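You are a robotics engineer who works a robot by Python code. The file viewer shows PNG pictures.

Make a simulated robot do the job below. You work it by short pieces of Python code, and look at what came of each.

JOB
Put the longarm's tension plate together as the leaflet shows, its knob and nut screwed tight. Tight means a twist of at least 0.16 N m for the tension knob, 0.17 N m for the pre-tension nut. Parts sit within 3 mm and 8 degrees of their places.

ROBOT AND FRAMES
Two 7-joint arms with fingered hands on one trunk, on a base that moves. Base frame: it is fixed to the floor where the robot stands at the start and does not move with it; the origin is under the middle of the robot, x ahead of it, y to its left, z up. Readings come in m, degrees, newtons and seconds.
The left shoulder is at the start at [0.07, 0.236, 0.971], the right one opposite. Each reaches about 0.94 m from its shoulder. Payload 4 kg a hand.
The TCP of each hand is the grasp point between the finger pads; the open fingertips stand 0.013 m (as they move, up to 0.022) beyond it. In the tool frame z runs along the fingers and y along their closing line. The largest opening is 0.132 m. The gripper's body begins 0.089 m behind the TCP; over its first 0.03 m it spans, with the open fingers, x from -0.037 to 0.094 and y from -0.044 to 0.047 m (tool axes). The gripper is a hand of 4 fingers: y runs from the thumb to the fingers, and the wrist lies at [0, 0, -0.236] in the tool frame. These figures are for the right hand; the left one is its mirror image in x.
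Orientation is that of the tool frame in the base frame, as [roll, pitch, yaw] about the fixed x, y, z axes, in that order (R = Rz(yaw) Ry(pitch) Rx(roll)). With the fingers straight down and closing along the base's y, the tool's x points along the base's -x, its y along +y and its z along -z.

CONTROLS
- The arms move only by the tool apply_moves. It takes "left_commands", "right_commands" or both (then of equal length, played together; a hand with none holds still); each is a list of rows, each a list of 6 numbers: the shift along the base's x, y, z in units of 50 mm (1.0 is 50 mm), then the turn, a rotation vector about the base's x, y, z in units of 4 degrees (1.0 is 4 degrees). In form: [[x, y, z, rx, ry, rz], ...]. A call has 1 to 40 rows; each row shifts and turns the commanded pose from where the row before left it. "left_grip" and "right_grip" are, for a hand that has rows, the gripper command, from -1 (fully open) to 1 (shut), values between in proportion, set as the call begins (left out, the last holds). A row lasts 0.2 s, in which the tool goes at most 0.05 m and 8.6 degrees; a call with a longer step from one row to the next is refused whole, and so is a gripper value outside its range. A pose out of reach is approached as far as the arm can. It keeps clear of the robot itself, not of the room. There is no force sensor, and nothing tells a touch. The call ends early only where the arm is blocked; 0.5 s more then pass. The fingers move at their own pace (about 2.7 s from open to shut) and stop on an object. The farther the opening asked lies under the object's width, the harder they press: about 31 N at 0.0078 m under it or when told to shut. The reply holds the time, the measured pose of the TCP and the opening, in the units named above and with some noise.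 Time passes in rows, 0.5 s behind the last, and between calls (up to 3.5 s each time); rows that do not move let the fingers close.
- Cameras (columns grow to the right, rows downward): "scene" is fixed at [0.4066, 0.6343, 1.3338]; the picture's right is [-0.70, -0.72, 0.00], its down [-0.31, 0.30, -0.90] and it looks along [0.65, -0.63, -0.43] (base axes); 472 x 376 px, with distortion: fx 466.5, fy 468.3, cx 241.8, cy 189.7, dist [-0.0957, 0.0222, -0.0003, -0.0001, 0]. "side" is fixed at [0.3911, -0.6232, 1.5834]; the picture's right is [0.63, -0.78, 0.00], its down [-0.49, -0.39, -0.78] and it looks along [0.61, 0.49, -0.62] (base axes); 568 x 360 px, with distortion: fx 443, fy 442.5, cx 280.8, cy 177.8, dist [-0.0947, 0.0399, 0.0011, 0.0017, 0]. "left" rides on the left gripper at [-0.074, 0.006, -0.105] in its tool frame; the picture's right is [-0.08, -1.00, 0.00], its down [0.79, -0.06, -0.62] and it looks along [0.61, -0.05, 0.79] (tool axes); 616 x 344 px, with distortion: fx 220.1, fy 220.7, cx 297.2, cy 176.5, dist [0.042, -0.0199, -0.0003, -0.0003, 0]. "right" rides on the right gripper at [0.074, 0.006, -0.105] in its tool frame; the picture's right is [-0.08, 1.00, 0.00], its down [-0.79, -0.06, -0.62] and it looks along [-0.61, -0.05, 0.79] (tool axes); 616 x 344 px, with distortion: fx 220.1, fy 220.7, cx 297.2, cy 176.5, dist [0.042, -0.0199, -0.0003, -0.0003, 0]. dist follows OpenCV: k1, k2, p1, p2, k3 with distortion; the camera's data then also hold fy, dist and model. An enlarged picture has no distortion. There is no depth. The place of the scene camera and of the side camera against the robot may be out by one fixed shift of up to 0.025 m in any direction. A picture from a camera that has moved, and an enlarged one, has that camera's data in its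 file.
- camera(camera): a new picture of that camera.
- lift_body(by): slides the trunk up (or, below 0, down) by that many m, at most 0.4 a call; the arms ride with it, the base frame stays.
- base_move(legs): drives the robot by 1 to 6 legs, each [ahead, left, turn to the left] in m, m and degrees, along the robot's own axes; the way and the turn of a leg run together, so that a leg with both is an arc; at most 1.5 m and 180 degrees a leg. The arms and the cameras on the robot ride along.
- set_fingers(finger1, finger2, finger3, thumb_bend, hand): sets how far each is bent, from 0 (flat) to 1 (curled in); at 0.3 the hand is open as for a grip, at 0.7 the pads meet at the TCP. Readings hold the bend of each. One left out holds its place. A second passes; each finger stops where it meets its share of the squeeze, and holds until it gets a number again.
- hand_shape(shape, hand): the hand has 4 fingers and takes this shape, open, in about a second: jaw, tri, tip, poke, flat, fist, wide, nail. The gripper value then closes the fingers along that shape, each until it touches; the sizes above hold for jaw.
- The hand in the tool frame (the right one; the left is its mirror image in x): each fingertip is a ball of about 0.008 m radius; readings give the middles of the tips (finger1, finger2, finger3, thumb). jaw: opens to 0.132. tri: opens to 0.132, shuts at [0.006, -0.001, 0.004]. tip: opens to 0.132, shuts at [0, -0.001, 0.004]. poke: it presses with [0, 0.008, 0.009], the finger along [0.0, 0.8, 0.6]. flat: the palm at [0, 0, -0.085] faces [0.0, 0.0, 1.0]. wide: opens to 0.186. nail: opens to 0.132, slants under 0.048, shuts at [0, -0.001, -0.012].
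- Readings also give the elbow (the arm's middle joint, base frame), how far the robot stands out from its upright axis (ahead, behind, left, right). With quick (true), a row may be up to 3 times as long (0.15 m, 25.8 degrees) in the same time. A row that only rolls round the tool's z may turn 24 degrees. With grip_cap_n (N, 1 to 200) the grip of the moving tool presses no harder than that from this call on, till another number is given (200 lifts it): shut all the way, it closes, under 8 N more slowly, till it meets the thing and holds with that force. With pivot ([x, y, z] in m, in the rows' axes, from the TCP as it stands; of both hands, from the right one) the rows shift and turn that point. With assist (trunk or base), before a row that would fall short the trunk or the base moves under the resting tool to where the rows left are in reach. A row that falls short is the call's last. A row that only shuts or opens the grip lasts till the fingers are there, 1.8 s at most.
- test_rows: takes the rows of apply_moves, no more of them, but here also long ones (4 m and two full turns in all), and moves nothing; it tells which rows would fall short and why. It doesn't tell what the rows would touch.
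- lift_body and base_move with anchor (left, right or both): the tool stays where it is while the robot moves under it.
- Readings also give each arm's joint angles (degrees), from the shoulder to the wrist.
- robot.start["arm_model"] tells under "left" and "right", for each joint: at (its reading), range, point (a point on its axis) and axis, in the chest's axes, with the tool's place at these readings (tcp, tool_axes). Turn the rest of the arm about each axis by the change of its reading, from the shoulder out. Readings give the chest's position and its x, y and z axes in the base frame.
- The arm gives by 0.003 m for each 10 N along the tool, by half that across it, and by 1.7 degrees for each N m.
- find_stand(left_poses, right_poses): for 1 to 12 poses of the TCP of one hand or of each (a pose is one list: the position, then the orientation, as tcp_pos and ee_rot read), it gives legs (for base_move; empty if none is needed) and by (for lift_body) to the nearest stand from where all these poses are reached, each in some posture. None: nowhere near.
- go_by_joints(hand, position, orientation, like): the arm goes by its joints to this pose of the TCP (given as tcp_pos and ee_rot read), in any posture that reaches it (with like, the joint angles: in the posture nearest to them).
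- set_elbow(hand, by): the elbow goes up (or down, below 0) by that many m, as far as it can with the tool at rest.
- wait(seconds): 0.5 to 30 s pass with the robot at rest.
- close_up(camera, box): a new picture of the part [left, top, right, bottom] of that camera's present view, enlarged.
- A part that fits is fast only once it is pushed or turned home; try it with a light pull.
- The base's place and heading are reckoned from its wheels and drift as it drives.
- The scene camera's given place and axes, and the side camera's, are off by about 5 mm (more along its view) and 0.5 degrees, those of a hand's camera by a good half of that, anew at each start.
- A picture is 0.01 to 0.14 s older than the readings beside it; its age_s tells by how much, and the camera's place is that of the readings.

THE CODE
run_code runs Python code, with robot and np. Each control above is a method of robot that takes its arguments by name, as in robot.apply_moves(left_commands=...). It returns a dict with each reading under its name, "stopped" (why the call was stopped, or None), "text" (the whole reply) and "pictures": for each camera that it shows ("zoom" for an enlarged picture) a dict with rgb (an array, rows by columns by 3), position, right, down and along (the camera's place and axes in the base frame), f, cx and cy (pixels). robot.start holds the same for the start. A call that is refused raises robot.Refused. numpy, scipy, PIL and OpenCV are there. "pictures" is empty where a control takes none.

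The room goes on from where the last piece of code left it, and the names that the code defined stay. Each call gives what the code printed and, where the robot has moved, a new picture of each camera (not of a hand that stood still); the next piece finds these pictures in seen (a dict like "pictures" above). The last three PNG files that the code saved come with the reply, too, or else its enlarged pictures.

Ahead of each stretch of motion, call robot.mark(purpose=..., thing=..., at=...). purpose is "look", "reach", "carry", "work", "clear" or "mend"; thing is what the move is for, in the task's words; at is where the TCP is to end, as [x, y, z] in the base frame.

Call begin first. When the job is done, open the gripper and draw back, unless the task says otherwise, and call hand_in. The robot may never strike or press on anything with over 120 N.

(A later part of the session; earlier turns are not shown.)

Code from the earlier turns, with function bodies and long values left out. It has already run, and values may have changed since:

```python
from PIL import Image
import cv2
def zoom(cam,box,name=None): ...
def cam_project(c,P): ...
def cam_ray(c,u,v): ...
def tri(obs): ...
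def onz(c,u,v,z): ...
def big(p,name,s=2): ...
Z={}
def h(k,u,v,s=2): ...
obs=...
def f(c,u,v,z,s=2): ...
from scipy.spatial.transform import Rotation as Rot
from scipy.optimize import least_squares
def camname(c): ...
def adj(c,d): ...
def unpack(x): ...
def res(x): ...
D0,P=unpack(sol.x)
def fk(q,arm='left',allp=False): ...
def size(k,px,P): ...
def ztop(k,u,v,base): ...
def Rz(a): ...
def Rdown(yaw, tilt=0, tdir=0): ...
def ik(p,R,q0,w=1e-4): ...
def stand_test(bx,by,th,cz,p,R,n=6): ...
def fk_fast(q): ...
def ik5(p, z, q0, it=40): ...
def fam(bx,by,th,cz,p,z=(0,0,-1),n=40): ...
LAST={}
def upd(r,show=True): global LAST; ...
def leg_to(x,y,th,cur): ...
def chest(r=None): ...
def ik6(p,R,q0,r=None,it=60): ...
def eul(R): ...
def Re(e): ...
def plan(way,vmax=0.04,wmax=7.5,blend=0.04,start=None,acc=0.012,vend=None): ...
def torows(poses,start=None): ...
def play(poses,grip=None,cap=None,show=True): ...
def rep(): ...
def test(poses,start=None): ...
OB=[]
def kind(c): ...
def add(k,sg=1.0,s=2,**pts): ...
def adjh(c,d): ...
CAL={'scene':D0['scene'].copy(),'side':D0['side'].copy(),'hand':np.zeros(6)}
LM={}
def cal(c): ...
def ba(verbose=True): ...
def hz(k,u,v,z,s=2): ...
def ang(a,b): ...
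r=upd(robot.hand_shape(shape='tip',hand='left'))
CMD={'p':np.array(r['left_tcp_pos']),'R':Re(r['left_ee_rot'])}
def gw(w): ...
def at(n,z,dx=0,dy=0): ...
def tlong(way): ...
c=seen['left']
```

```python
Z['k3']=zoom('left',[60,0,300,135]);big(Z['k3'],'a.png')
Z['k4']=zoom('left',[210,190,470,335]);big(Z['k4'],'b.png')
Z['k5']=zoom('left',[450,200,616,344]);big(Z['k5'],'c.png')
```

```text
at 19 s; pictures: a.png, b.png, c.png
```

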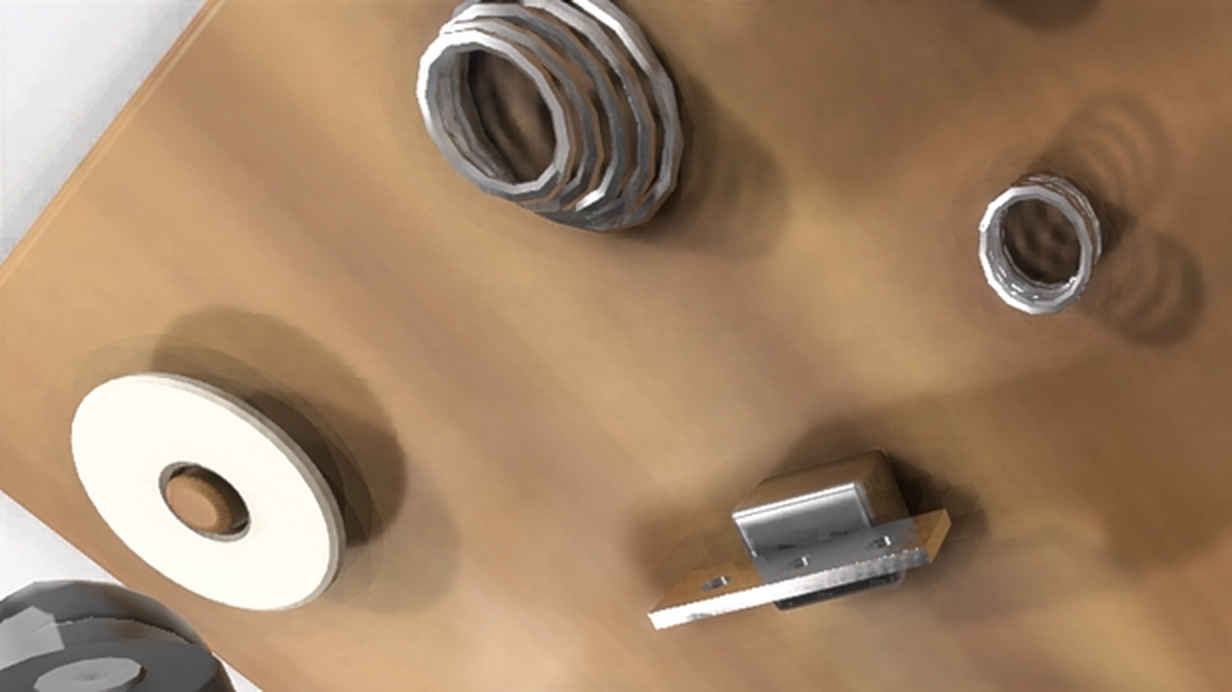

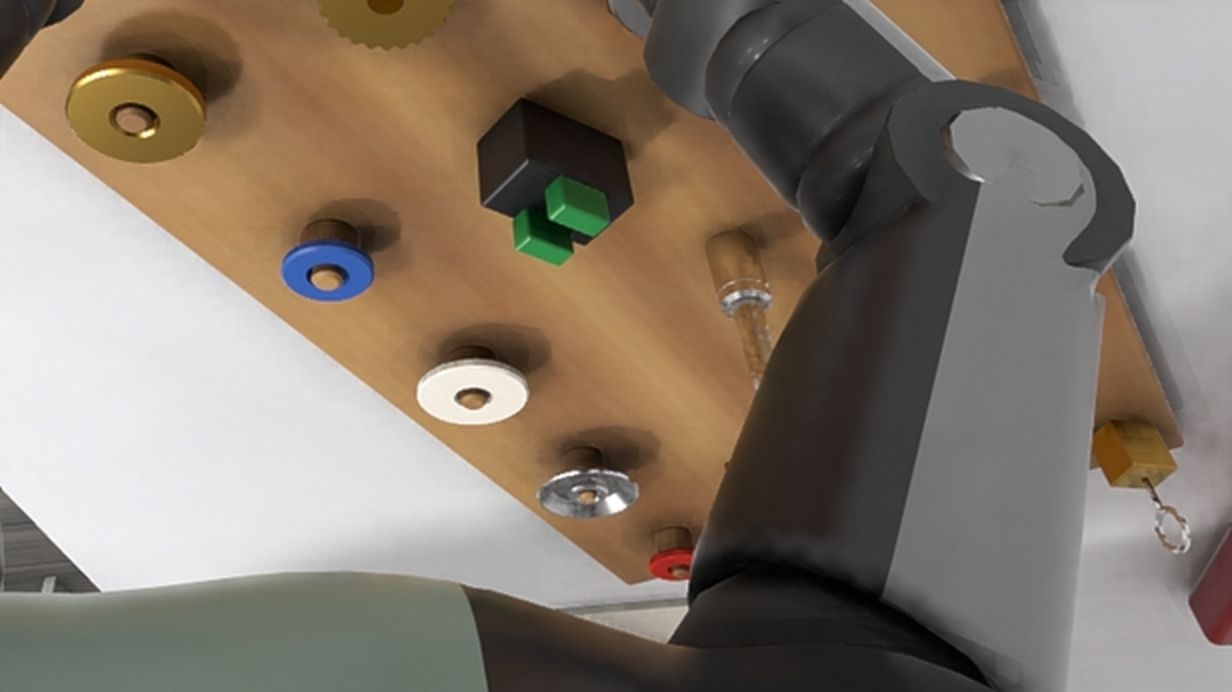

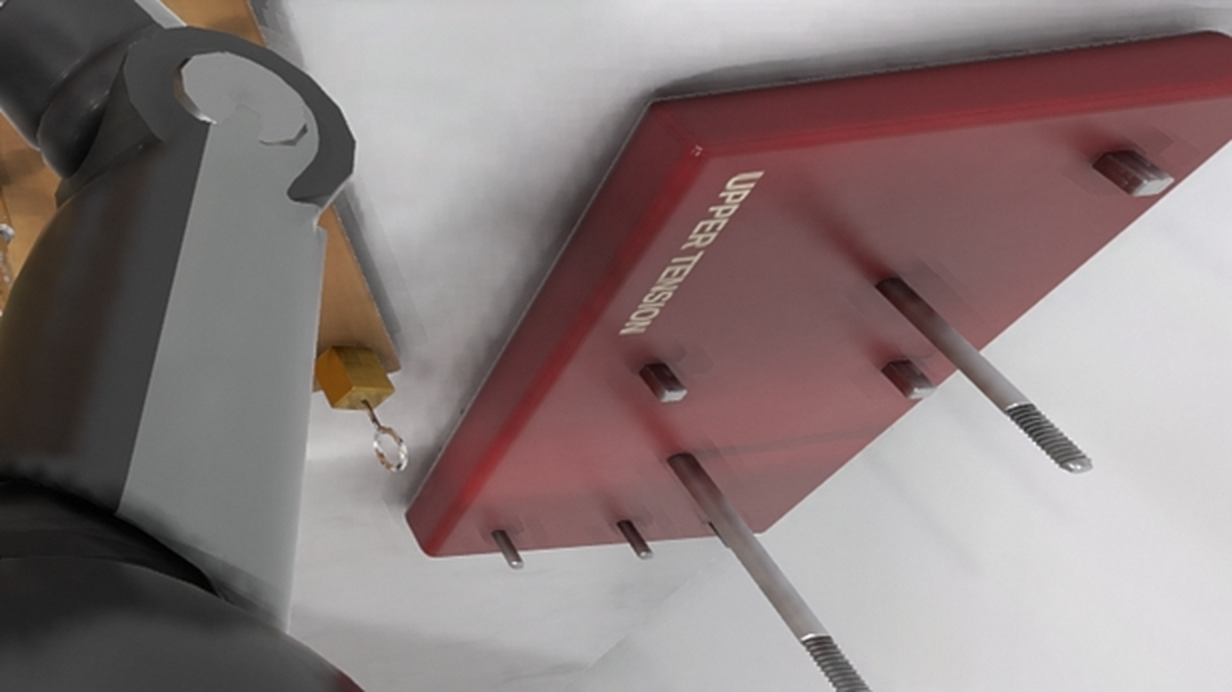

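```python
add('k3',sg=1.5,white1=(193,504),spring=(1035,250),cone=(494,117))
add('k1',dome=(133,438),nut=(577,524),brass=(360,628))
add('k4',blue=(326,280),white2=(472,400),cup=(587,497),red=(679,573),eye1=(1172,529))
add('k5',sg=1.5,pL=(1155,186),pM=(922,393),pF=(673,396),short=(1080,466),q1=(646,555),q2=(516,565))
for k,v in ba().items():print(k,v.round(4))
zc=LM['check'][2]
print('scene hole',hz('k2',590,186,zc),'hook corner',hz('k1',902,378,zc-.003),hz('k1',884,420,zc-.003))
print('old hook',hz('h1',886,190,zc-.003),LM['check'])
r=upd(robot.apply_moves(left_commands=[[0]*6]),False) if False else None
```

```text
cost 5.5 n 77 {'scene': [-0.54, 10.99, -7.33, -0.15, 0.09, 0.07], 'side': [2.21, 8.16, -8.62, 0.04, -0.31, -0.53], 'hand': [0.08, -0.27, -0.19, 0.02, -0.01, 0.02]} hand sd [1.97 1.98 1.97]
worst [('long', 'hand', np.float64(0.65)), ('pM', 'hand', np.float64(0.58)), ('eye2', 'hand', np.float64(0.53)), ('pM', 'scene', np.float64(0.44)), ('short', 'hand', np.float64(0.42))]
spacer [1.1051 0.3014 0.755 ]
nut [1.0949 0.1594 0.7567]
check [1.1126 0.2093 0.7574]
white1 [0.9919 0.264  0.7558]
dome [1.0146 0.2017 0.7559]
brass [1.0368 0.1393 0.756 ]
blue [1.0595 0.0771 0.756 ]
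white2 [1.0818 0.0149 0.7559]
cup [ 1.1042 -0.0478  0.7561]
red [ 1.1267 -0.1099  0.7558]
knob [ 1.1941 -0.0803  0.7621]
wheel [1.1957 0.0044 0.7541]
eye1 [ 1.2638 -0.0709  0.7721]
eye2 [ 1.1553 -0.0665  0.7722]
pF [ 1.3489 -0.0784  0.7627]
cone [1.0565 0.2907 0.7608]
spring [1.1057 0.2662 0.7575]
pL [1.421  0.0101 0.7627]
pM [ 1.421  -0.0942  0.7627]
pR [ 1.4158 -0.215   0.7627]
q1 [ 1.382  -0.2099  0.7652]
q2 [ 1.3375 -0.2087  0.7652]
long [ 1.3811 -0.1513  0.8225]
short [ 1.3957 -0.0409  0.8017]
scene hole [1.14795856 0.14948218 0.75742722] hook corner [1.16442505 0.1787768  0.75442722] [1.16059363 0.16963636 0.75442722]
old hook [1.12199271 0.23897843 0.75442722] [1.11263977 0.20932266 0.75742722]
at 19 s; pictures: none, as the robot has not moved
```

```python
LM['check2']=np.array([1.148,0.1505,zc])
robot.mark(purpose='reach',thing='check spring',at=[1.148,0.1505,0.758])
play(plan([(at('check2',.785),Rdown(62))]));
def tipsw(r=None):
    r=r or LAST;return np.array(r['left_fingertips'])@Re(r['left_ee_rot']).T+np.array(r['left_tcp_pos'])
def zoomat(cam,P,half):
    c=cal(robot.camera(camera=cam)['pictures'][cam]);u,v=cam_project(c,P)[0];H,W=c['rgb'].shape[:2]
    hw=half;hh=half*H/W;u=np.clip(u,hw,W-hw);v=np.clip(v,hh,H-hh)
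    return zoom(cam,[int(round(u-hw)),int(round(v-hh)),int(round(u+hw)),int(round(v+hh))])
def draw(p,name,circ=(),pts=(),lines=(),s=2):
    im=cv2.resize(p['rgb'],None,fx=s,fy=s,interpolation=cv2.INTER_CUBIC);c=cal(p)
    def pr(P): return (cam_project(c,P)+.5)*s-.5
    for P,rad,kind_,col in circ:
        P=np.array(P);t=np.linspace(0,2*np.pi,48,endpoint=False)
        if kind_=='ball':
            d=P-c['position'];d/=np.linalg.norm(d);a=np.cross(d,[0.01,0,1]);a/=np.linalg.norm(a);b=np.cross(d,a)
        else:a,b=np.array([1.,0,0]),np.array([0,1.,0])
        for q in pr(P+rad*(np.cos(t)[:,None]*a+np.sin(t)[:,None]*b)):cv2.circle(im,(int(q[0]*16),int(q[1]*16)),18,col,-1,cv2.LINE_AA,4)
    for P in pts:
        q=pr(P)[0];cv2.drawMarker(im,(int(round(q[0])),int(round(q[1]))),(255,0,255),cv2.MARKER_CROSS,14,1)
    for a,b in lines:
        q=pr(np.array([a,b]));cv2.line(im,tuple((q[0]*16).astype(int).tolist()),tuple((q[1]*16).astype(int).tolist()),(0,255,255),1,cv2.LINE_AA,4)
    Image.fromarray(im).save(name)
def balls(): return [(t,.008,'ball',(0,255,0)) for t in tipsw()]
Z['m1']=zoomat('left',CMD['p']-[0,0,.015],90);draw(Z['m1'],'a.png',balls()+[(LM['check2'],.015,'h',(255,0,0))])
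Z['m2']=zoomat('scene',CMD['p']+[-.04,.02,-.01],40);draw(Z['m2'],'b.png',balls()+[(LM['check2'],.015,'h',(255,0,0))])
```

```text
t 20.0 tcp [1.149  0.1502 0.7848] err mm [ 1.  -0.3 -0.2] rot err [ 0.1  0.2 -0.2] w 0.0469 q [-33.0, 127.0, -102.0, 94.0, 49.0, 28.0, -51.0] elbow [ 1.09 -0.1   1.24] chest z 1.0794
  tips [[-0.0228, 0.0993, -0.0097], [0.0005, 0.0305, 0.0049], [0.0223, 0.0989, -0.0084], [0.0001, -0.0327, 0.0028]]
at 20 s; pictures: scene, left, side, a.png, b.png
```

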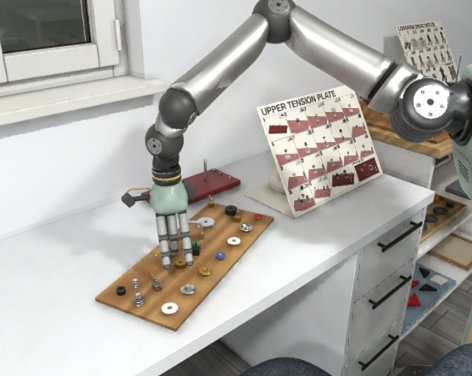

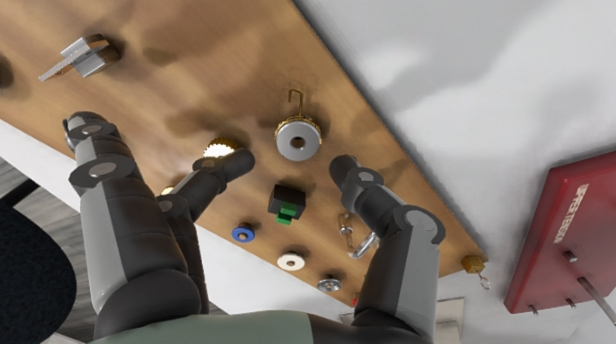

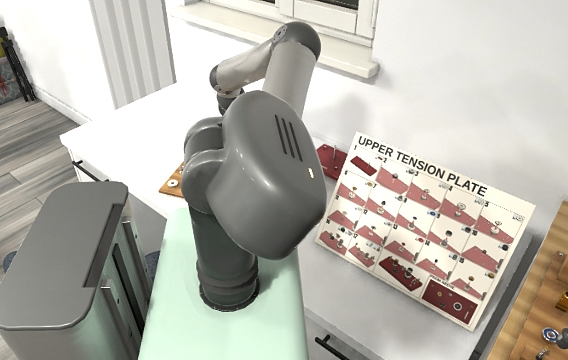

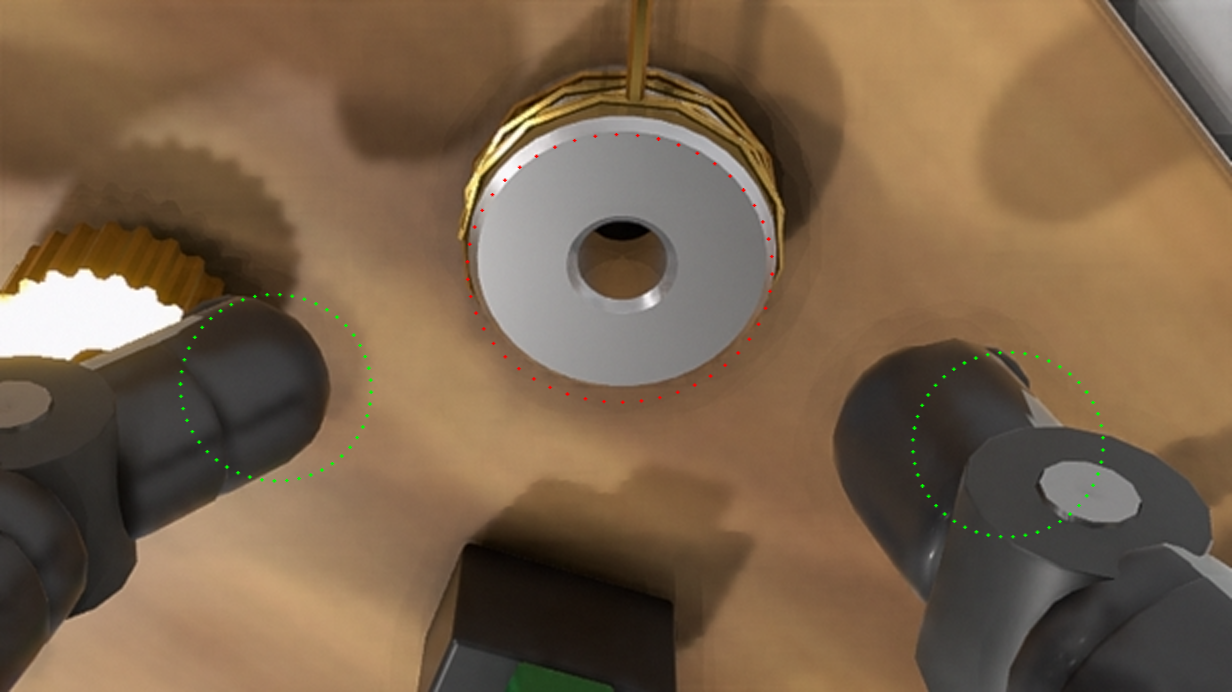

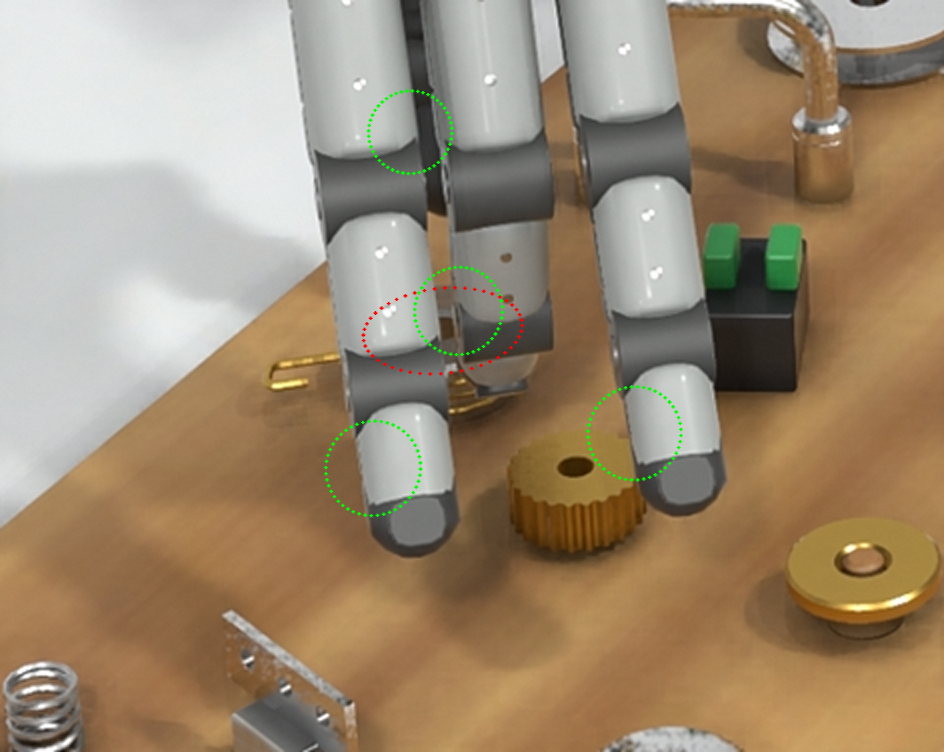

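```python
KNOWN={}
def known(n,P,sg=.0006): KNOWN[n]=(np.array(P),sg);LM[n]=np.array(P)
EXTRA=[lambda Pd,Dc: np.concatenate([(Pd[n]-P)/sg for n,(P,sg) in KNOWN.items()])]
T=tipsw()
known('f1a',T[0]);known('f3a',T[2]);known('f2a',T[1]);known('tha',T[3],.001)
add('m2',sg=1.5,f1a=(414,510),f3a=(681,470),nut=(575,466),brass=(862,557))
add('m1',sg=3,f2a=(236,390),tha=(940,443))
add('m1',check2=(622,262));add('k2',sg=3,check2=(590,186))
Z['m3']=zoom('left',[210,170,400,320]);big(Z['m3'],'a.png')
Z['m4']=zoom('left',[450,170,616,344]);big(Z['m4'],'b.png')
Z['m5']=zoom('left',[250,75,350,165]);big(Z['m5'],'c.png')
P=ba()
for k in ('check2','nut','long','short','pL'):print(k,P[k].round(4))
for k in KNOWN:print(k,((P[k]-KNOWN[k][0])*1e3).round(1))
```

```text
cost 14.3 n 85 {'scene': [9.27, 11.19, -5.09, -0.13, 0.0, 0.09], 'side': [11.8, 16.09, -7.96, 0.06, -0.38, -0.52], 'hand': [4.78, -0.15, -6.89, 0.07, 0.08, 0.03]} hand sd [0.85 0.65 1.32]
worst [('check2', 'scene', np.float64(1.08)), ('long', 'hand', np.float64(0.61)), ('pM', 'hand', np.float64(0.6)), ('eye2', 'hand', np.float64(0.57)), ('pM', 'scene', np.float64(0.44))]
check2 [1.1551 0.1536 0.7629]
nut [1.1012 0.1632 0.7634]
long [ 1.3859 -0.1458  0.8289]
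short [ 1.4005 -0.0361  0.8081]
pL [1.4257 0.0146 0.7694]
f1a [-0.1  0.1 -0.3]
f3a [-0.2 -0.4  0. ]
f2a [-0.1  0.1 -0. ]
tha [ 0.5  0.  -0. ]
at 20 s; pictures: a.png, b.png, c.png
```

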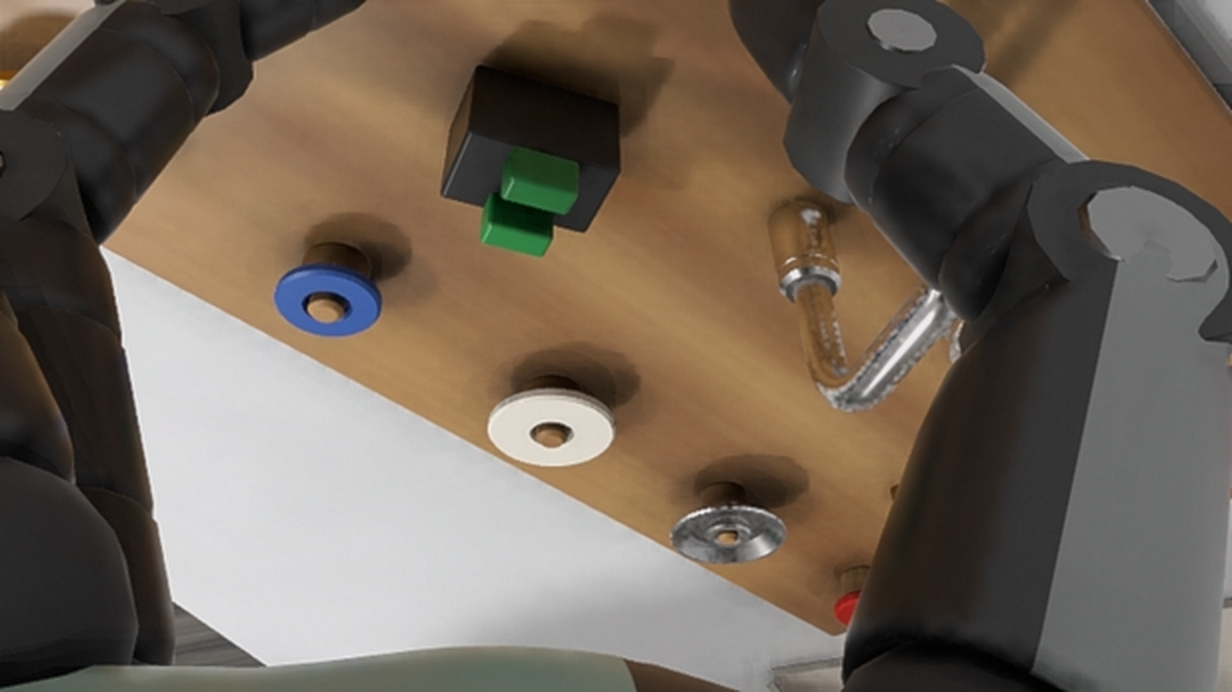

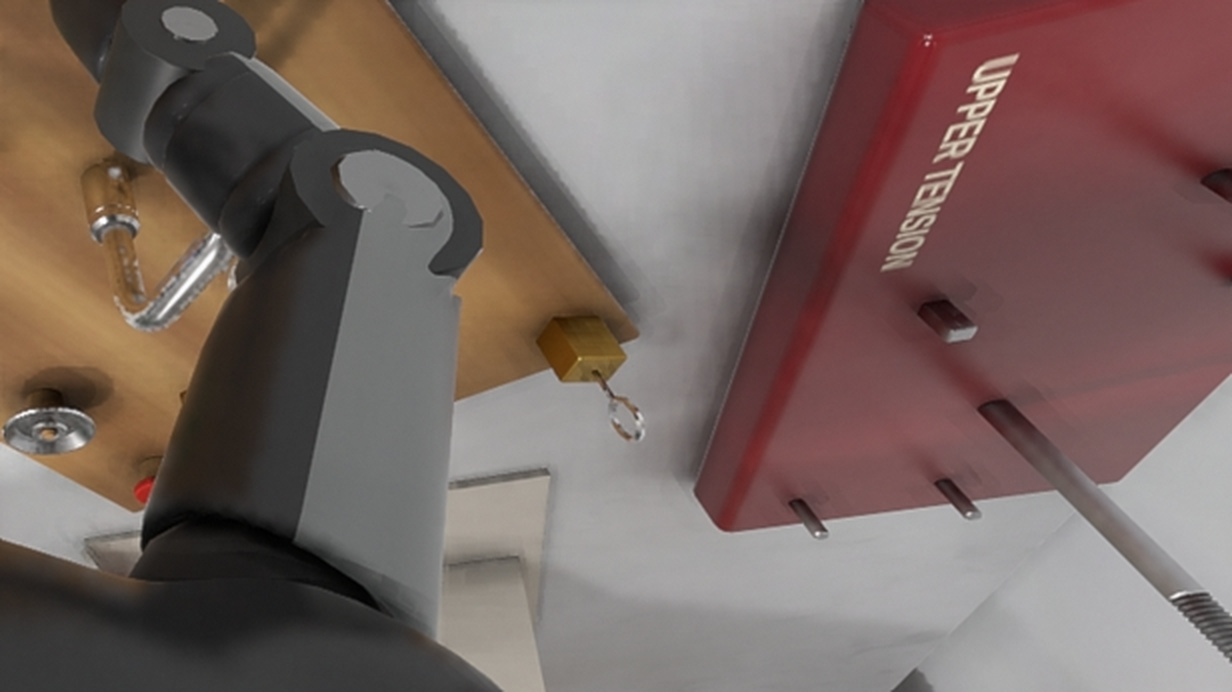

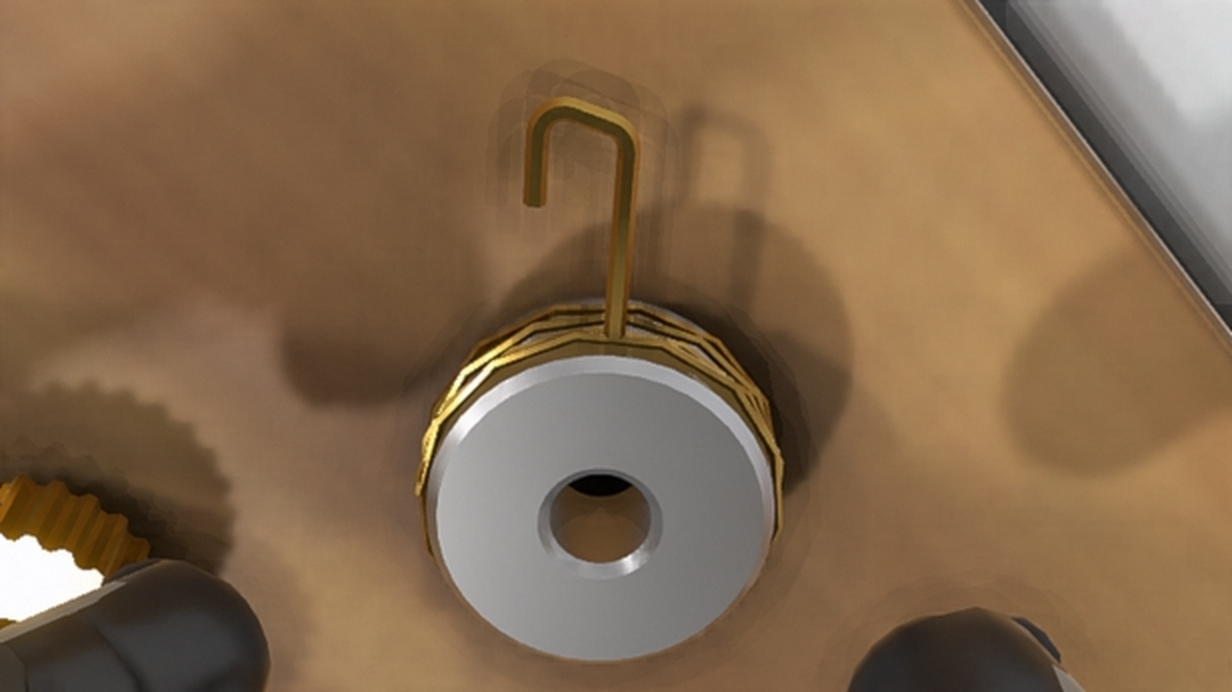

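```python
import inspect
def ba(verbose=True):
    names=[n for n in dict.fromkeys(o[0] for o in OB)]
    key=lambda o:tuple(np.r_[o[2]['position'],o[2]['along']])
    poses=list(dict.fromkeys(key(o) for o in OB if o[1]=='hand'))
    N=len(OB);li=np.array([names.index(o[0]) for o in OB]);kd=np.array([['scene','side','hand'].index(o[1]) for o in OB])
    pi=np.array([poses.index(key(o)) if o[1]=='hand' else -1 for o in OB])
    O=np.array([o[2]['position'] for o in OB]);B=np.array([np.array([o[2]['right'],o[2]['down'],o[2]['along']]).T for o in OB])
    Dr=np.array([cam_ray(o[2],o[3],o[4])[1] for o in OB]);sg=np.array([o[5]/o[2]['f'] for o in OB])
    def un(x): return x[:18].reshape(3,6),x[18:18+6*len(poses)].reshape(-1,6),x[18+6*len(poses):].reshape(-1,3)
    def res(x,raw=False):
        Dc,Dp,P=un(x);d=Dc[kd].copy();hm=kd==2
        d[hm,:3]=np.einsum('nij,nj->ni',B[hm],d[hm,:3])+Dp[pi[hm],:3];d[hm,3:]=np.einsum('nij,nj->ni',B[hm],d[hm,3:])+Dp[pi[hm],3:]
        o=O+d[:,:3];r=Rot.from_rotvec(d[:,3:]).apply(Dr);v=P[li]-o;L=np.linalg.norm(v,axis=1)[:,None]
        e=np.cross(r,v)
        if raw:return np.linalg.norm(e,axis=1)
        e=e/np.sqrt((L*sg[:,None])**2+.00012**2)
        out=[e.ravel(),(Dc[0,:3]-D0['scene'][:3])/.015,Dc[0,3:]/np.radians([.35,.35,1.]),(Dc[1,:3]-D0['side'][:3])/.015,Dc[1,3:]/np.radians([.35,.35,1.]),Dc[2,:3]/[.004,.004,.008],Dc[2,3:]/np.radians(.3),(Dp[:,:3]/.0003).ravel(),(Dp[:,3:]/np.radians(.07)).ravel()]
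        Pd=dict(zip(names,P))
        for grp,s_ in GROUPS:
            zs=np.array([Pd[k][2] for k in grp]);out.append((zs-zs.mean())/s_)
        for fn in EXTRA:out.append(np.atleast_1d(fn(Pd,Dc)))
        return np.concatenate(out)
    def init(n):
        if n in LM:return LM[n]
        os_=[(cal(o[2]),o[3],o[4]) for o in OB if o[0]==n]
        return tri(os_)[0] if len(os_)>1 else onz(*os_[0],.77)
    x0=np.r_[CAL['scene'],CAL['side'],CAL['hand'],np.zeros(6*len(poses)),np.concatenate([init(n) for n in names])]
    s=least_squares(res,x0,x_scale=.001,loss='soft_l1',f_scale=2.,max_nfev=40);Dc,Dp,P=un(s.x)
    for k,d in zip(('scene','side','hand'),Dc):CAL[k]=d
    LM.update(zip(names,P));e=res(s.x,True)
    if verbose:
        cov=np.linalg.pinv(s.jac.T@s.jac);sd=np.sqrt(np.diag(cov))
        print('cost',round(s.cost,1),'n',N,{k:np.r_[v[:3]*1e3,np.degrees(v[3:])].round(2).tolist() for k,v in CAL.items()},'hand sd',(sd[12:15]*1e3).round(2))
        print('worst',[(OB[i][0],OB[i][1],float(round(e[i]*1e3,2))) for i in np.argsort(-e)[:5]]);print('last pose corr',(Dp[-1,:3]*1e3).round(2),np.degrees(Dp[-1,3:]).round(2))
    return dict(zip(names,P))
GROUPS=[(['white1','brass','blue','white2','red'],.0003),(['pL','pM','pF','pR'],.0001),(['q1','q2'],.0001),(['check','check2'],.0001)]
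add('m3',blue=(324,310),white2=(549,436),cup=(727,537))
add('m4',sg=1.5,eye1=(626,417),pF=(961,332),q1=(972,515),q2=(821,535))
add('m5',check2=(600,521))
P=ba()
for k,v in P.items():print(k,v.round(4))
zc=LM['check2'][2]
print('hook',ang(hz('m5',614,335,zc-.004),hz('m5',628,150,zc-.004)),ang(LM['check2'],hz('m5',628,150,zc-.004)))
print('dia',np.linalg.norm(hz('m5',425,510,zc-.001)-hz('m5',776,525,zc-.001)))
for k,uv in (('s1',(785,686)),('s3',(878,345))):pass
print('board',tri([(cal(o[0]),o[1],o[2]) for o in obs['c2'][:2]]),tri([(cal(o[0]),o[1],o[2]) for o in obs['c3'][:2]]))
```

```text
cost 9.7 n 93 {'scene': [7.77, 11.79, -3.65, -0.13, 0.01, 0.14], 'side': [10.87, 15.58, -5.68, 0.03, -0.37, -0.51], 'hand': [4.95, -0.05, -7.97, 0.08, 0.06, -0.0]} hand sd [0.89 0.69 1.28]
worst [('check2', 'scene', 1.37), ('q2', 'hand', 0.67), ('long', 'hand', 0.66), ('pF', 'hand', 0.61), ('eye2', 'hand', 0.58)]
last pose corr [-0.01 -0.17  0.01] [-0.02  0.   -0.  ]
spacer [1.1113 0.3048 0.762 ]
nut [1.1012 0.1636 0.7637]
check [1.1189 0.2133 0.7643]
white1 [0.9985 0.2676 0.7628]
dome [1.0212 0.2055 0.7628]
brass [1.0435 0.1435 0.763 ]
blue [1.066  0.0817 0.7629]
white2 [1.0883 0.0198 0.7628]
cup [ 1.1107 -0.0427  0.763 ]
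red [ 1.1332 -0.1044  0.7628]
knob [ 1.2003 -0.075   0.769 ]
wheel [1.2018 0.0093 0.7611]
eye1 [ 1.2697 -0.0655  0.779 ]
eye2 [ 1.1616 -0.0612  0.779 ]
pF [ 1.3546 -0.0729  0.7698]
cone [1.0629 0.2942 0.7678]
spring [1.1119 0.2699 0.7645]
pL [1.4263 0.015  0.7697]
pM [ 1.4263 -0.0887  0.7697]
pR [ 1.4213 -0.2089  0.7697]
q1 [ 1.3875 -0.2037  0.7722]
q2 [ 1.3433 -0.2027  0.7722]
long [ 1.3864 -0.1454  0.8294]
short [ 1.4009 -0.0356  0.8086]
f1a [1.0723 0.2174 0.7947]
f3a [1.0512 0.177  0.7937]
f2a [1.1217 0.1643 0.78  ]
tha [1.1785 0.1345 0.7819]
check2 [1.1556 0.1543 0.7643]
hook 62.61619679257701 62.483141179211685
dia 0.030421958384888228
board (array([0.95744423, 0.28579759, 0.74877717]), [np.float64(0.00110023621934676), np.float64(0.0011002362193464953)]) (array([ 1.11367599, -0.14507641,  0.74927558]), [np.float64(0.0006507240723915198), np.float64(0.0006507240723916523)])
at 20 s; pictures: none, as the robot has not moved
```

```python
ZB=0.749
def hold(n=1,grip=None,cap=None,show=True): return play([(CMD['p'].copy(),CMD['R'].copy())]*n,grip=grip,cap=cap,show=show)
def graspP(c,ztip,R): return np.array([c[0],c[1],ztip])-R@np.array([0,-.001,.004])
R=Rdown(62.6);g=graspP(LM['check2'],.7595,R)
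robot.mark(purpose='reach',thing='check spring',at=g.tolist())
play(plan([(g+[0,0,.012],R),(g,R)],acc=.006));
hold(1,grip=1,cap=12);
Z['n1']=zoomat('left',CMD['p'],75);draw(Z['n1'],'a.png',balls()+[(LM['check2'],.015,'h',(255,0,0))])
```

```text
t 21.2 tcp [1.1571 0.1562 0.7639] err mm [2.4 1.4 0.4] rot err [ 0.1  0.2 -0.4] w 0.0468 q [-33.0, 124.0, -99.0, 91.0, 47.0, 27.0, -50.0] elbow [ 1.09 -0.09  1.22] chest z 1.0795
  tips [[-0.0231, 0.0997, -0.009], [0.0005, 0.0305, 0.0049], [0.0231, 0.0997, -0.0091], [0.0001, -0.0327, 0.0028]]
t 22.3 tcp [1.1575 0.1557 0.7641] err mm [2.8 0.9 0.6] rot err [-0.  -0.4 -0. ] w 0.0302 q [-33.0, 124.0, -100.0, 92.0, 47.0, 27.0, -50.0] elbow [ 1.09 -0.1   1.23] chest z 1.0791
  tips [[-0.0229, 0.0988, -0.0079], [0.0001, 0.0222, 0.0049], [0.0224, 0.0993, -0.0092], [0.0003, -0.0266, 0.004]]
at 22 s; pictures: scene, left, side, a.png
```

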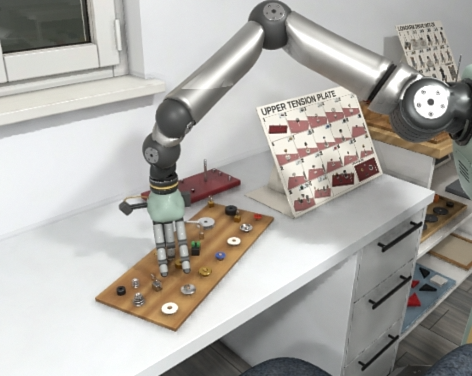

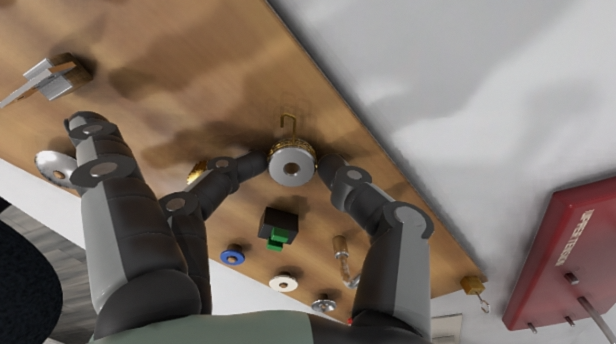

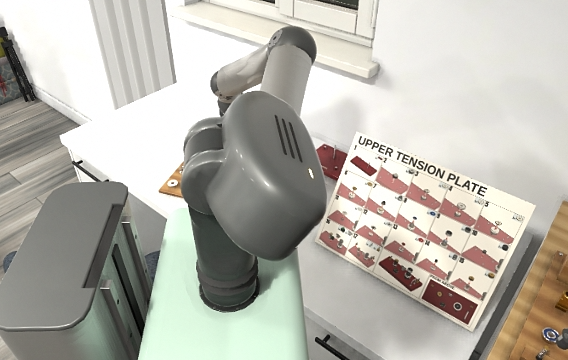

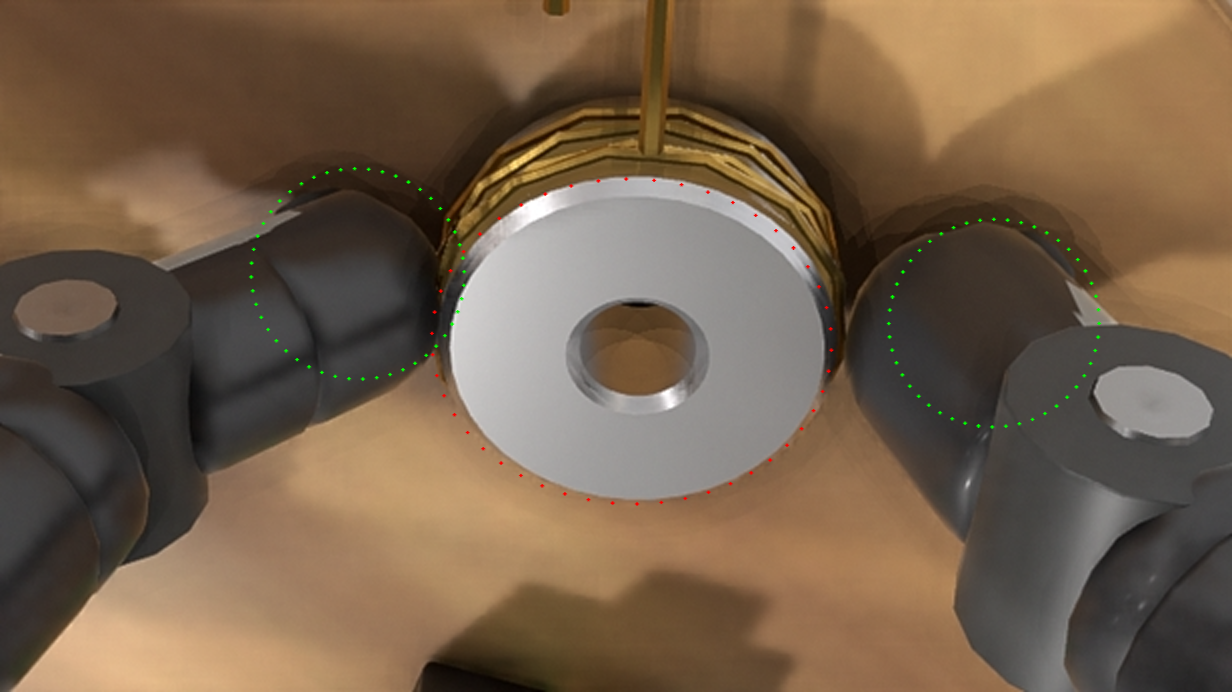

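```python
def sync(k=.5):
    p=np.array(LAST['left_tcp_pos']);R=Re(LAST['left_ee_rot'])
    CMD['p']=p.copy();CMD['R']=Rot.from_rotvec(Rot.from_matrix(R@CMD['R'].T).as_rotvec()*k).as_matrix()@CMD['R']
def pose(r=None):
    r=r or LAST;return np.array(r['left_tcp_pos']),Re(r['left_ee_rot'])
def totool(P):
    p,R=pose();return R.T@(np.array(P)-p)
hole=hz('n1',638,354,LM['check2'][2]);inh=totool(hole);print(hole,inh)
PYAW=ang(LM['q2'],LM['q1']);print(PYAW)
R1=Rdown(180+PYAW)
tgt=np.array([*LM['long'][:2],LM['long'][2]+.0153+.026])-R1@inh
robot.mark(purpose='carry',thing='check spring',at=[1.386,-.145,.777])
sync();p0=CMD['p'].copy()
play(plan([(p0+[0,0,.05],CMD['R']),(np.array([1.27,0.02,.875]),Rdown(120)),(tgt,R1)],blend=.05));
Z['o1']=zoomat('left',CMD['p']-[0,0,.03],110);draw(Z['o1'],'a.png',[(pose()[0]+pose()[1]@inh,.015,'h',(255,0,0))],pts=[LM['long']],lines=[(LM['long'],LM['long']-[0,0,.068])])
Z['o2']=zoomat('scene',CMD['p']-[0,0,.04],40);draw(Z['o2'],'b.png',balls()+[(pose()[0]+pose()[1]@inh,.015,'h',(255,0,0))],pts=[LM['long']])
```

```text
[1.15591325 0.15395609 0.76432359] [ 0.0022777   0.00060456 -0.00023577]
-1.328835911959441
t 26.8 tcp [ 1.3819 -0.1467  0.8685] err mm [-2.2 -2.  -2. ] rot err [-0.3  0.1 -0.1] w 0.026 q [-31.0, 143.0, -47.0, 80.0, 3.0, 53.0, 82.0] elbow [ 1.08 -0.19  1.3 ] chest z 1.08
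  tips [[-0.0238, 0.0793, 0.0044], [0.0003, 0.0201, 0.0051], [0.0229, 0.0777, 0.0037], [0.0008, -0.0214, 0.0039]]
at 27 s; pictures: scene, left, side, a.png, b.png
```

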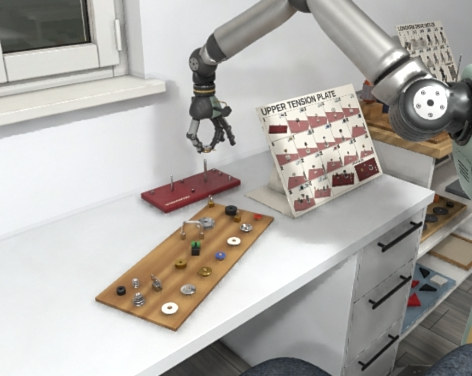

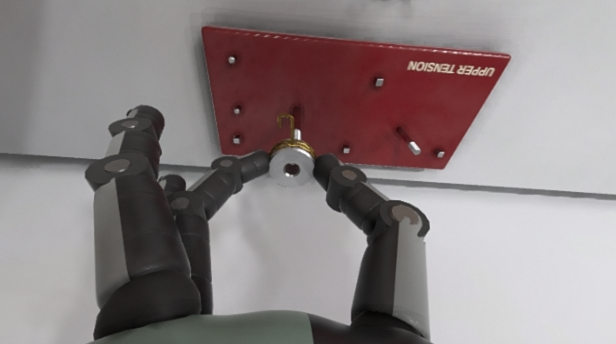

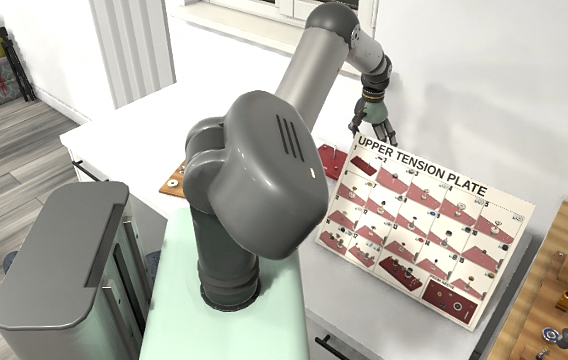

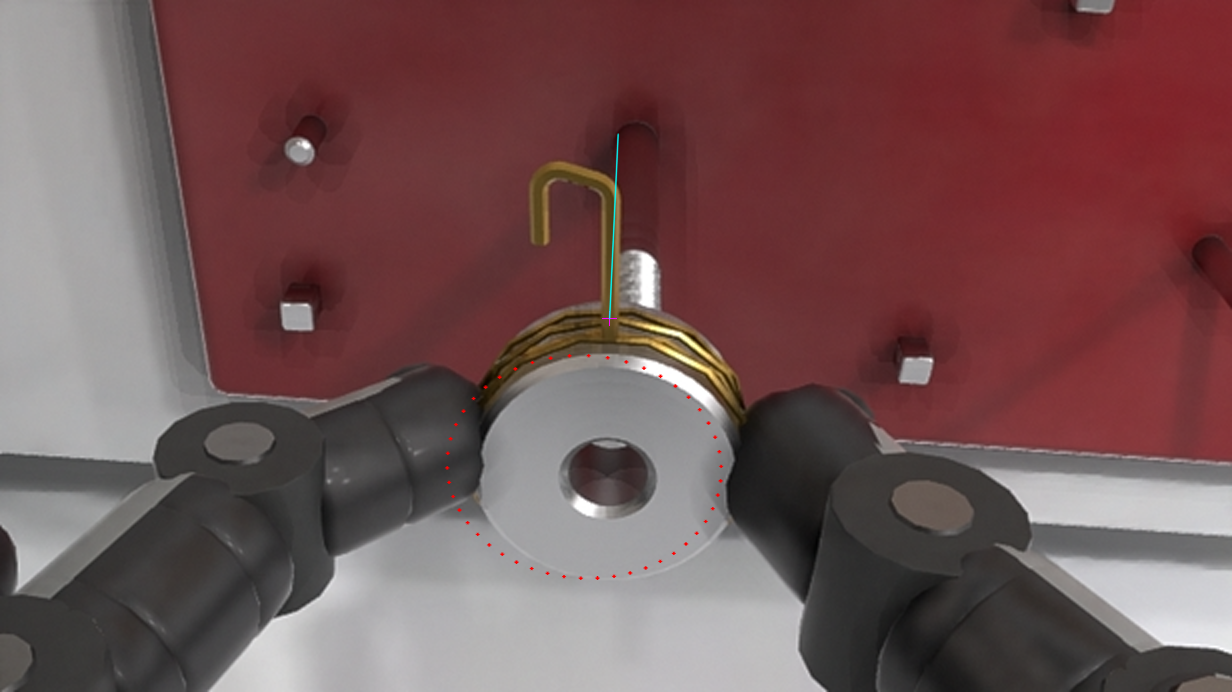

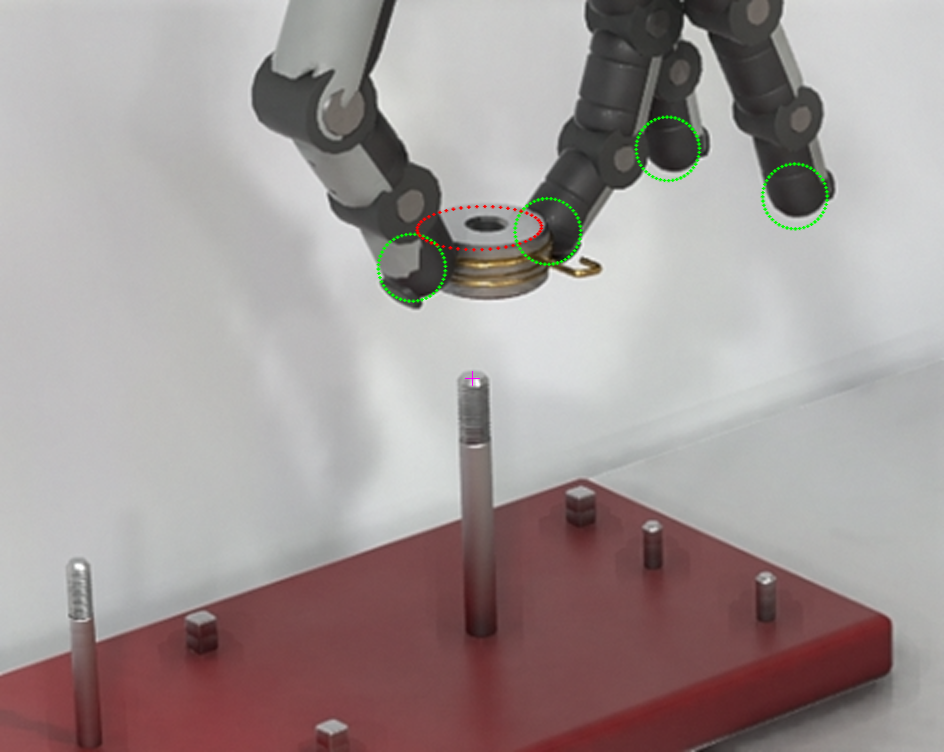

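```python
Z['o3']=zoom('left',[200,25,470,180]);big(Z['o3'],'a.png')
Z['o4']=zoom('left',[245,105,345,190]);big(Z['o4'],'b.png')
Z['o5']=zoom('scene',[140,135,245,215]);big(Z['o5'],'c.png')
```

```text
at 27 s; pictures: a.png, b.png, c.png
```

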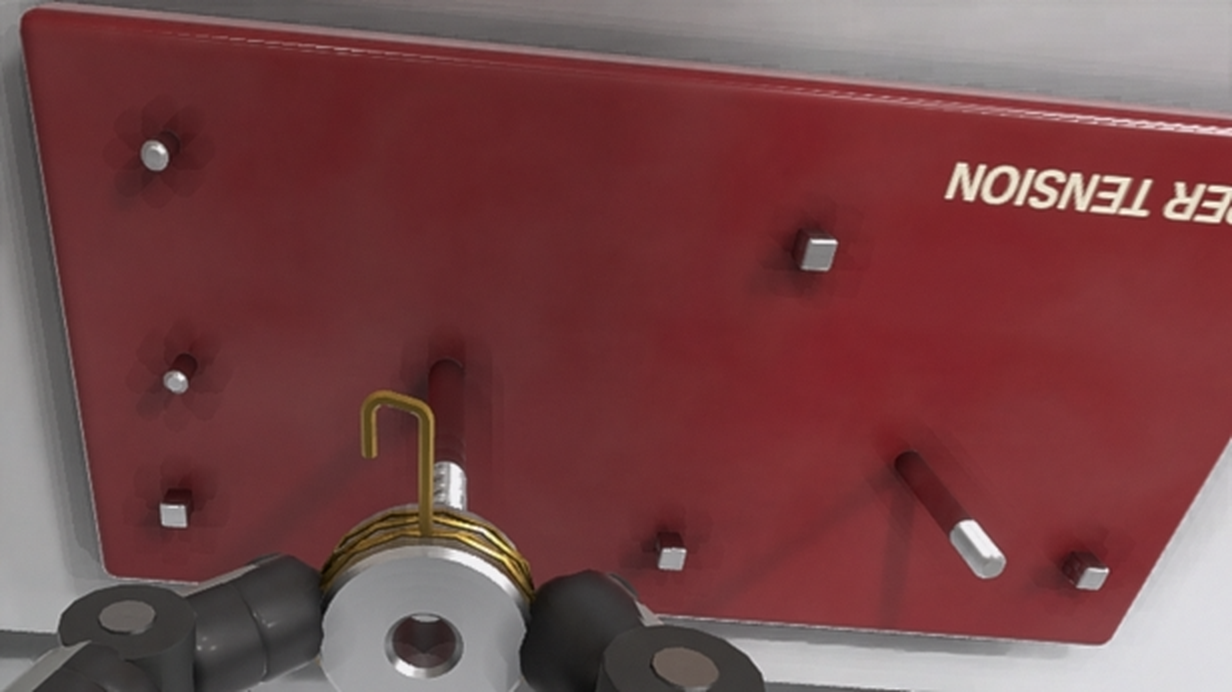

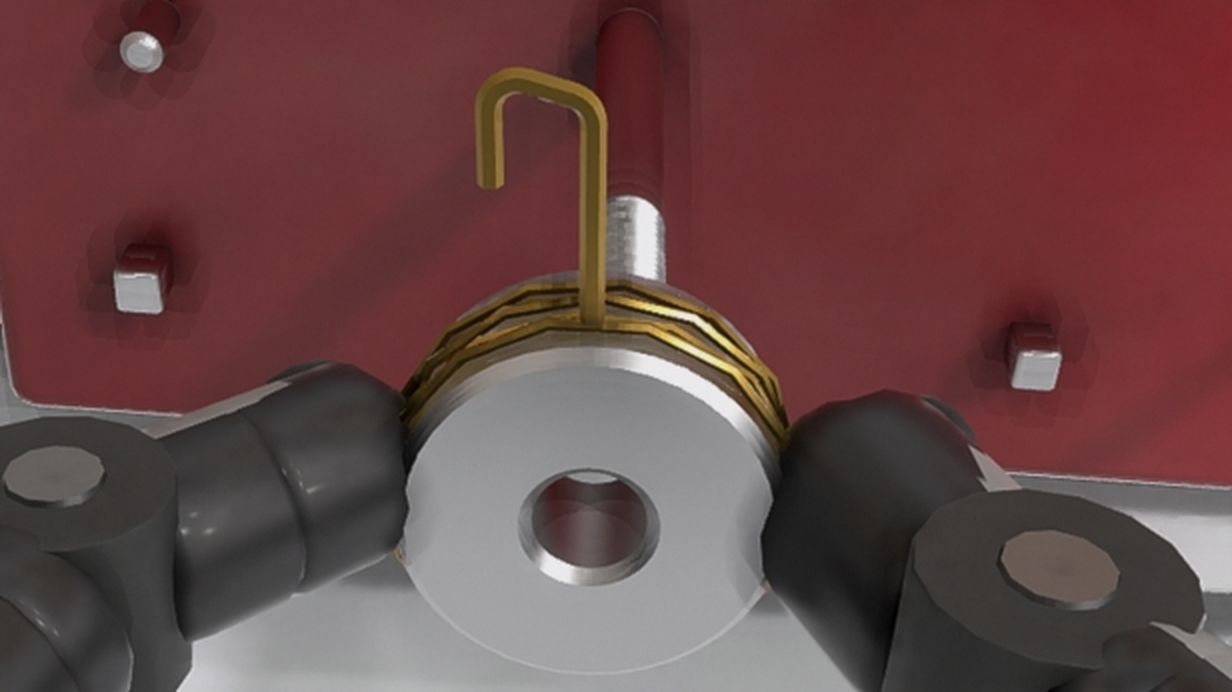

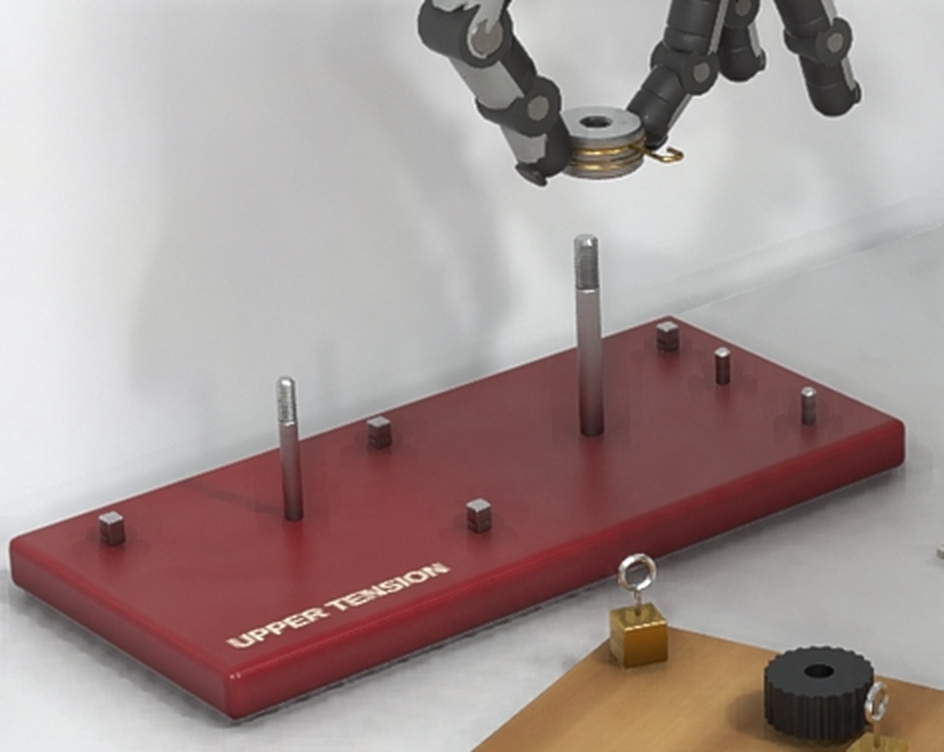

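```python
add('o3',q2=(154,156),q1=(175,382),pR=(173,514),pM=(671,559),pF=(818,254),pL=(1091,578),short=(991,566),shortB=(907,465))
add('o4',sg=1.5,q1=(141,52),pR=(139,292),pM=(1036,370),longB=(630,40),hc=(589,525))
add('o2',pR=(580,492),q1=(652,525),q2=(766,577),long=(473,376),short=(78,562),pM=(201,618),pF=(331,726),longB=(481,630),shortB=(89,742),hc=(486,224))
add('o5',pL=(111,517),pF=(479,504))
LM['hc']=pose()[0].copy();LM['longB']=LM['long']-[0,0,.068];LM['shortB']=LM['short']-[0,0,.047]
T=tipsw();known('f1b',T[0],.0008);known('f3b',T[2],.0008);add('o2',sg=2,f1b=(797,188),f3b=(676,143))
EXTRA.append(lambda Pd,Dc: np.r_[(Pd['long']-Pd['longB'])[:2],(Pd['short']-Pd['shortB'])[:2],Pd['longB'][2]-Pd['shortB'][2]]/.00015)
P=ba()
for k in ('hc','long','longB','short','shortB','pL','pM','pF','pR','q1','q2','white1','red'):print(k,P[k].round(4))
print('in hand',totool(P['hc']))
for k in KNOWN:print(k,((P[k]-KNOWN[k][0])*1e3).round(1))
zc=P['hc'][2]
print('hook',ang(hz('o4',591,325,zc-.004),hz('o4',594,120,zc-.004)),ang(P['hc'],hz('o4',594,120,zc-.004)),'plate',ang(P['q2'],P['q1']))
```

```text
cost 15.7 n 120 {'scene': [7.29, 8.7, -3.45, -0.1, 0.08, 0.37], 'side': [15.17, 15.24, -6.65, 0.04, -0.34, -0.3], 'hand': [4.13, -0.48, -8.34, 0.12, 0.13, -0.19]} hand sd [0.65 0.61 0.83]
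worst [('check2', 'scene', 1.34), ('f1b', 'scene', 1.33), ('long', 'hand', 0.83), ('q2', 'hand', 0.8), ('pM', 'hand', 0.7)]
last pose corr [-0.1  -0.11  0.02] [-0.01  0.02 -0.02]
hc [ 1.3831 -0.1456  0.8695]
long [ 1.387  -0.1431  0.8293]
longB [ 1.387  -0.143   0.7615]
short [ 1.4014 -0.0337  0.8082]
shortB [ 1.4015 -0.0337  0.7615]
pL [1.4255 0.0176 0.7697]
pM [ 1.4261 -0.0861  0.7697]
pF [ 1.3546 -0.0707  0.7697]
pR [ 1.4214 -0.2055  0.7697]
q1 [ 1.3879 -0.2009  0.7721]
q2 [ 1.3441 -0.2002  0.7721]
white1 [0.9979 0.2679 0.7631]
red [ 1.1338 -0.1029  0.763 ]
in hand [ 0.00119939 -0.00110173 -0.00096599]
f1a [ 0.   0.4 -0.3]
f3a [-0.1 -0.1  0. ]
f2a [-0.4  0.4 -0. ]
tha [ 0.5  0.3 -0.3]
f1b [0.6 0.4 0.4]
f3b [0.1 0.1 0.2]
hook -178.17994248677323 -178.275482594131 plate -0.9153027498122691
at 27 s; pictures: none, as the robot has not moved
```

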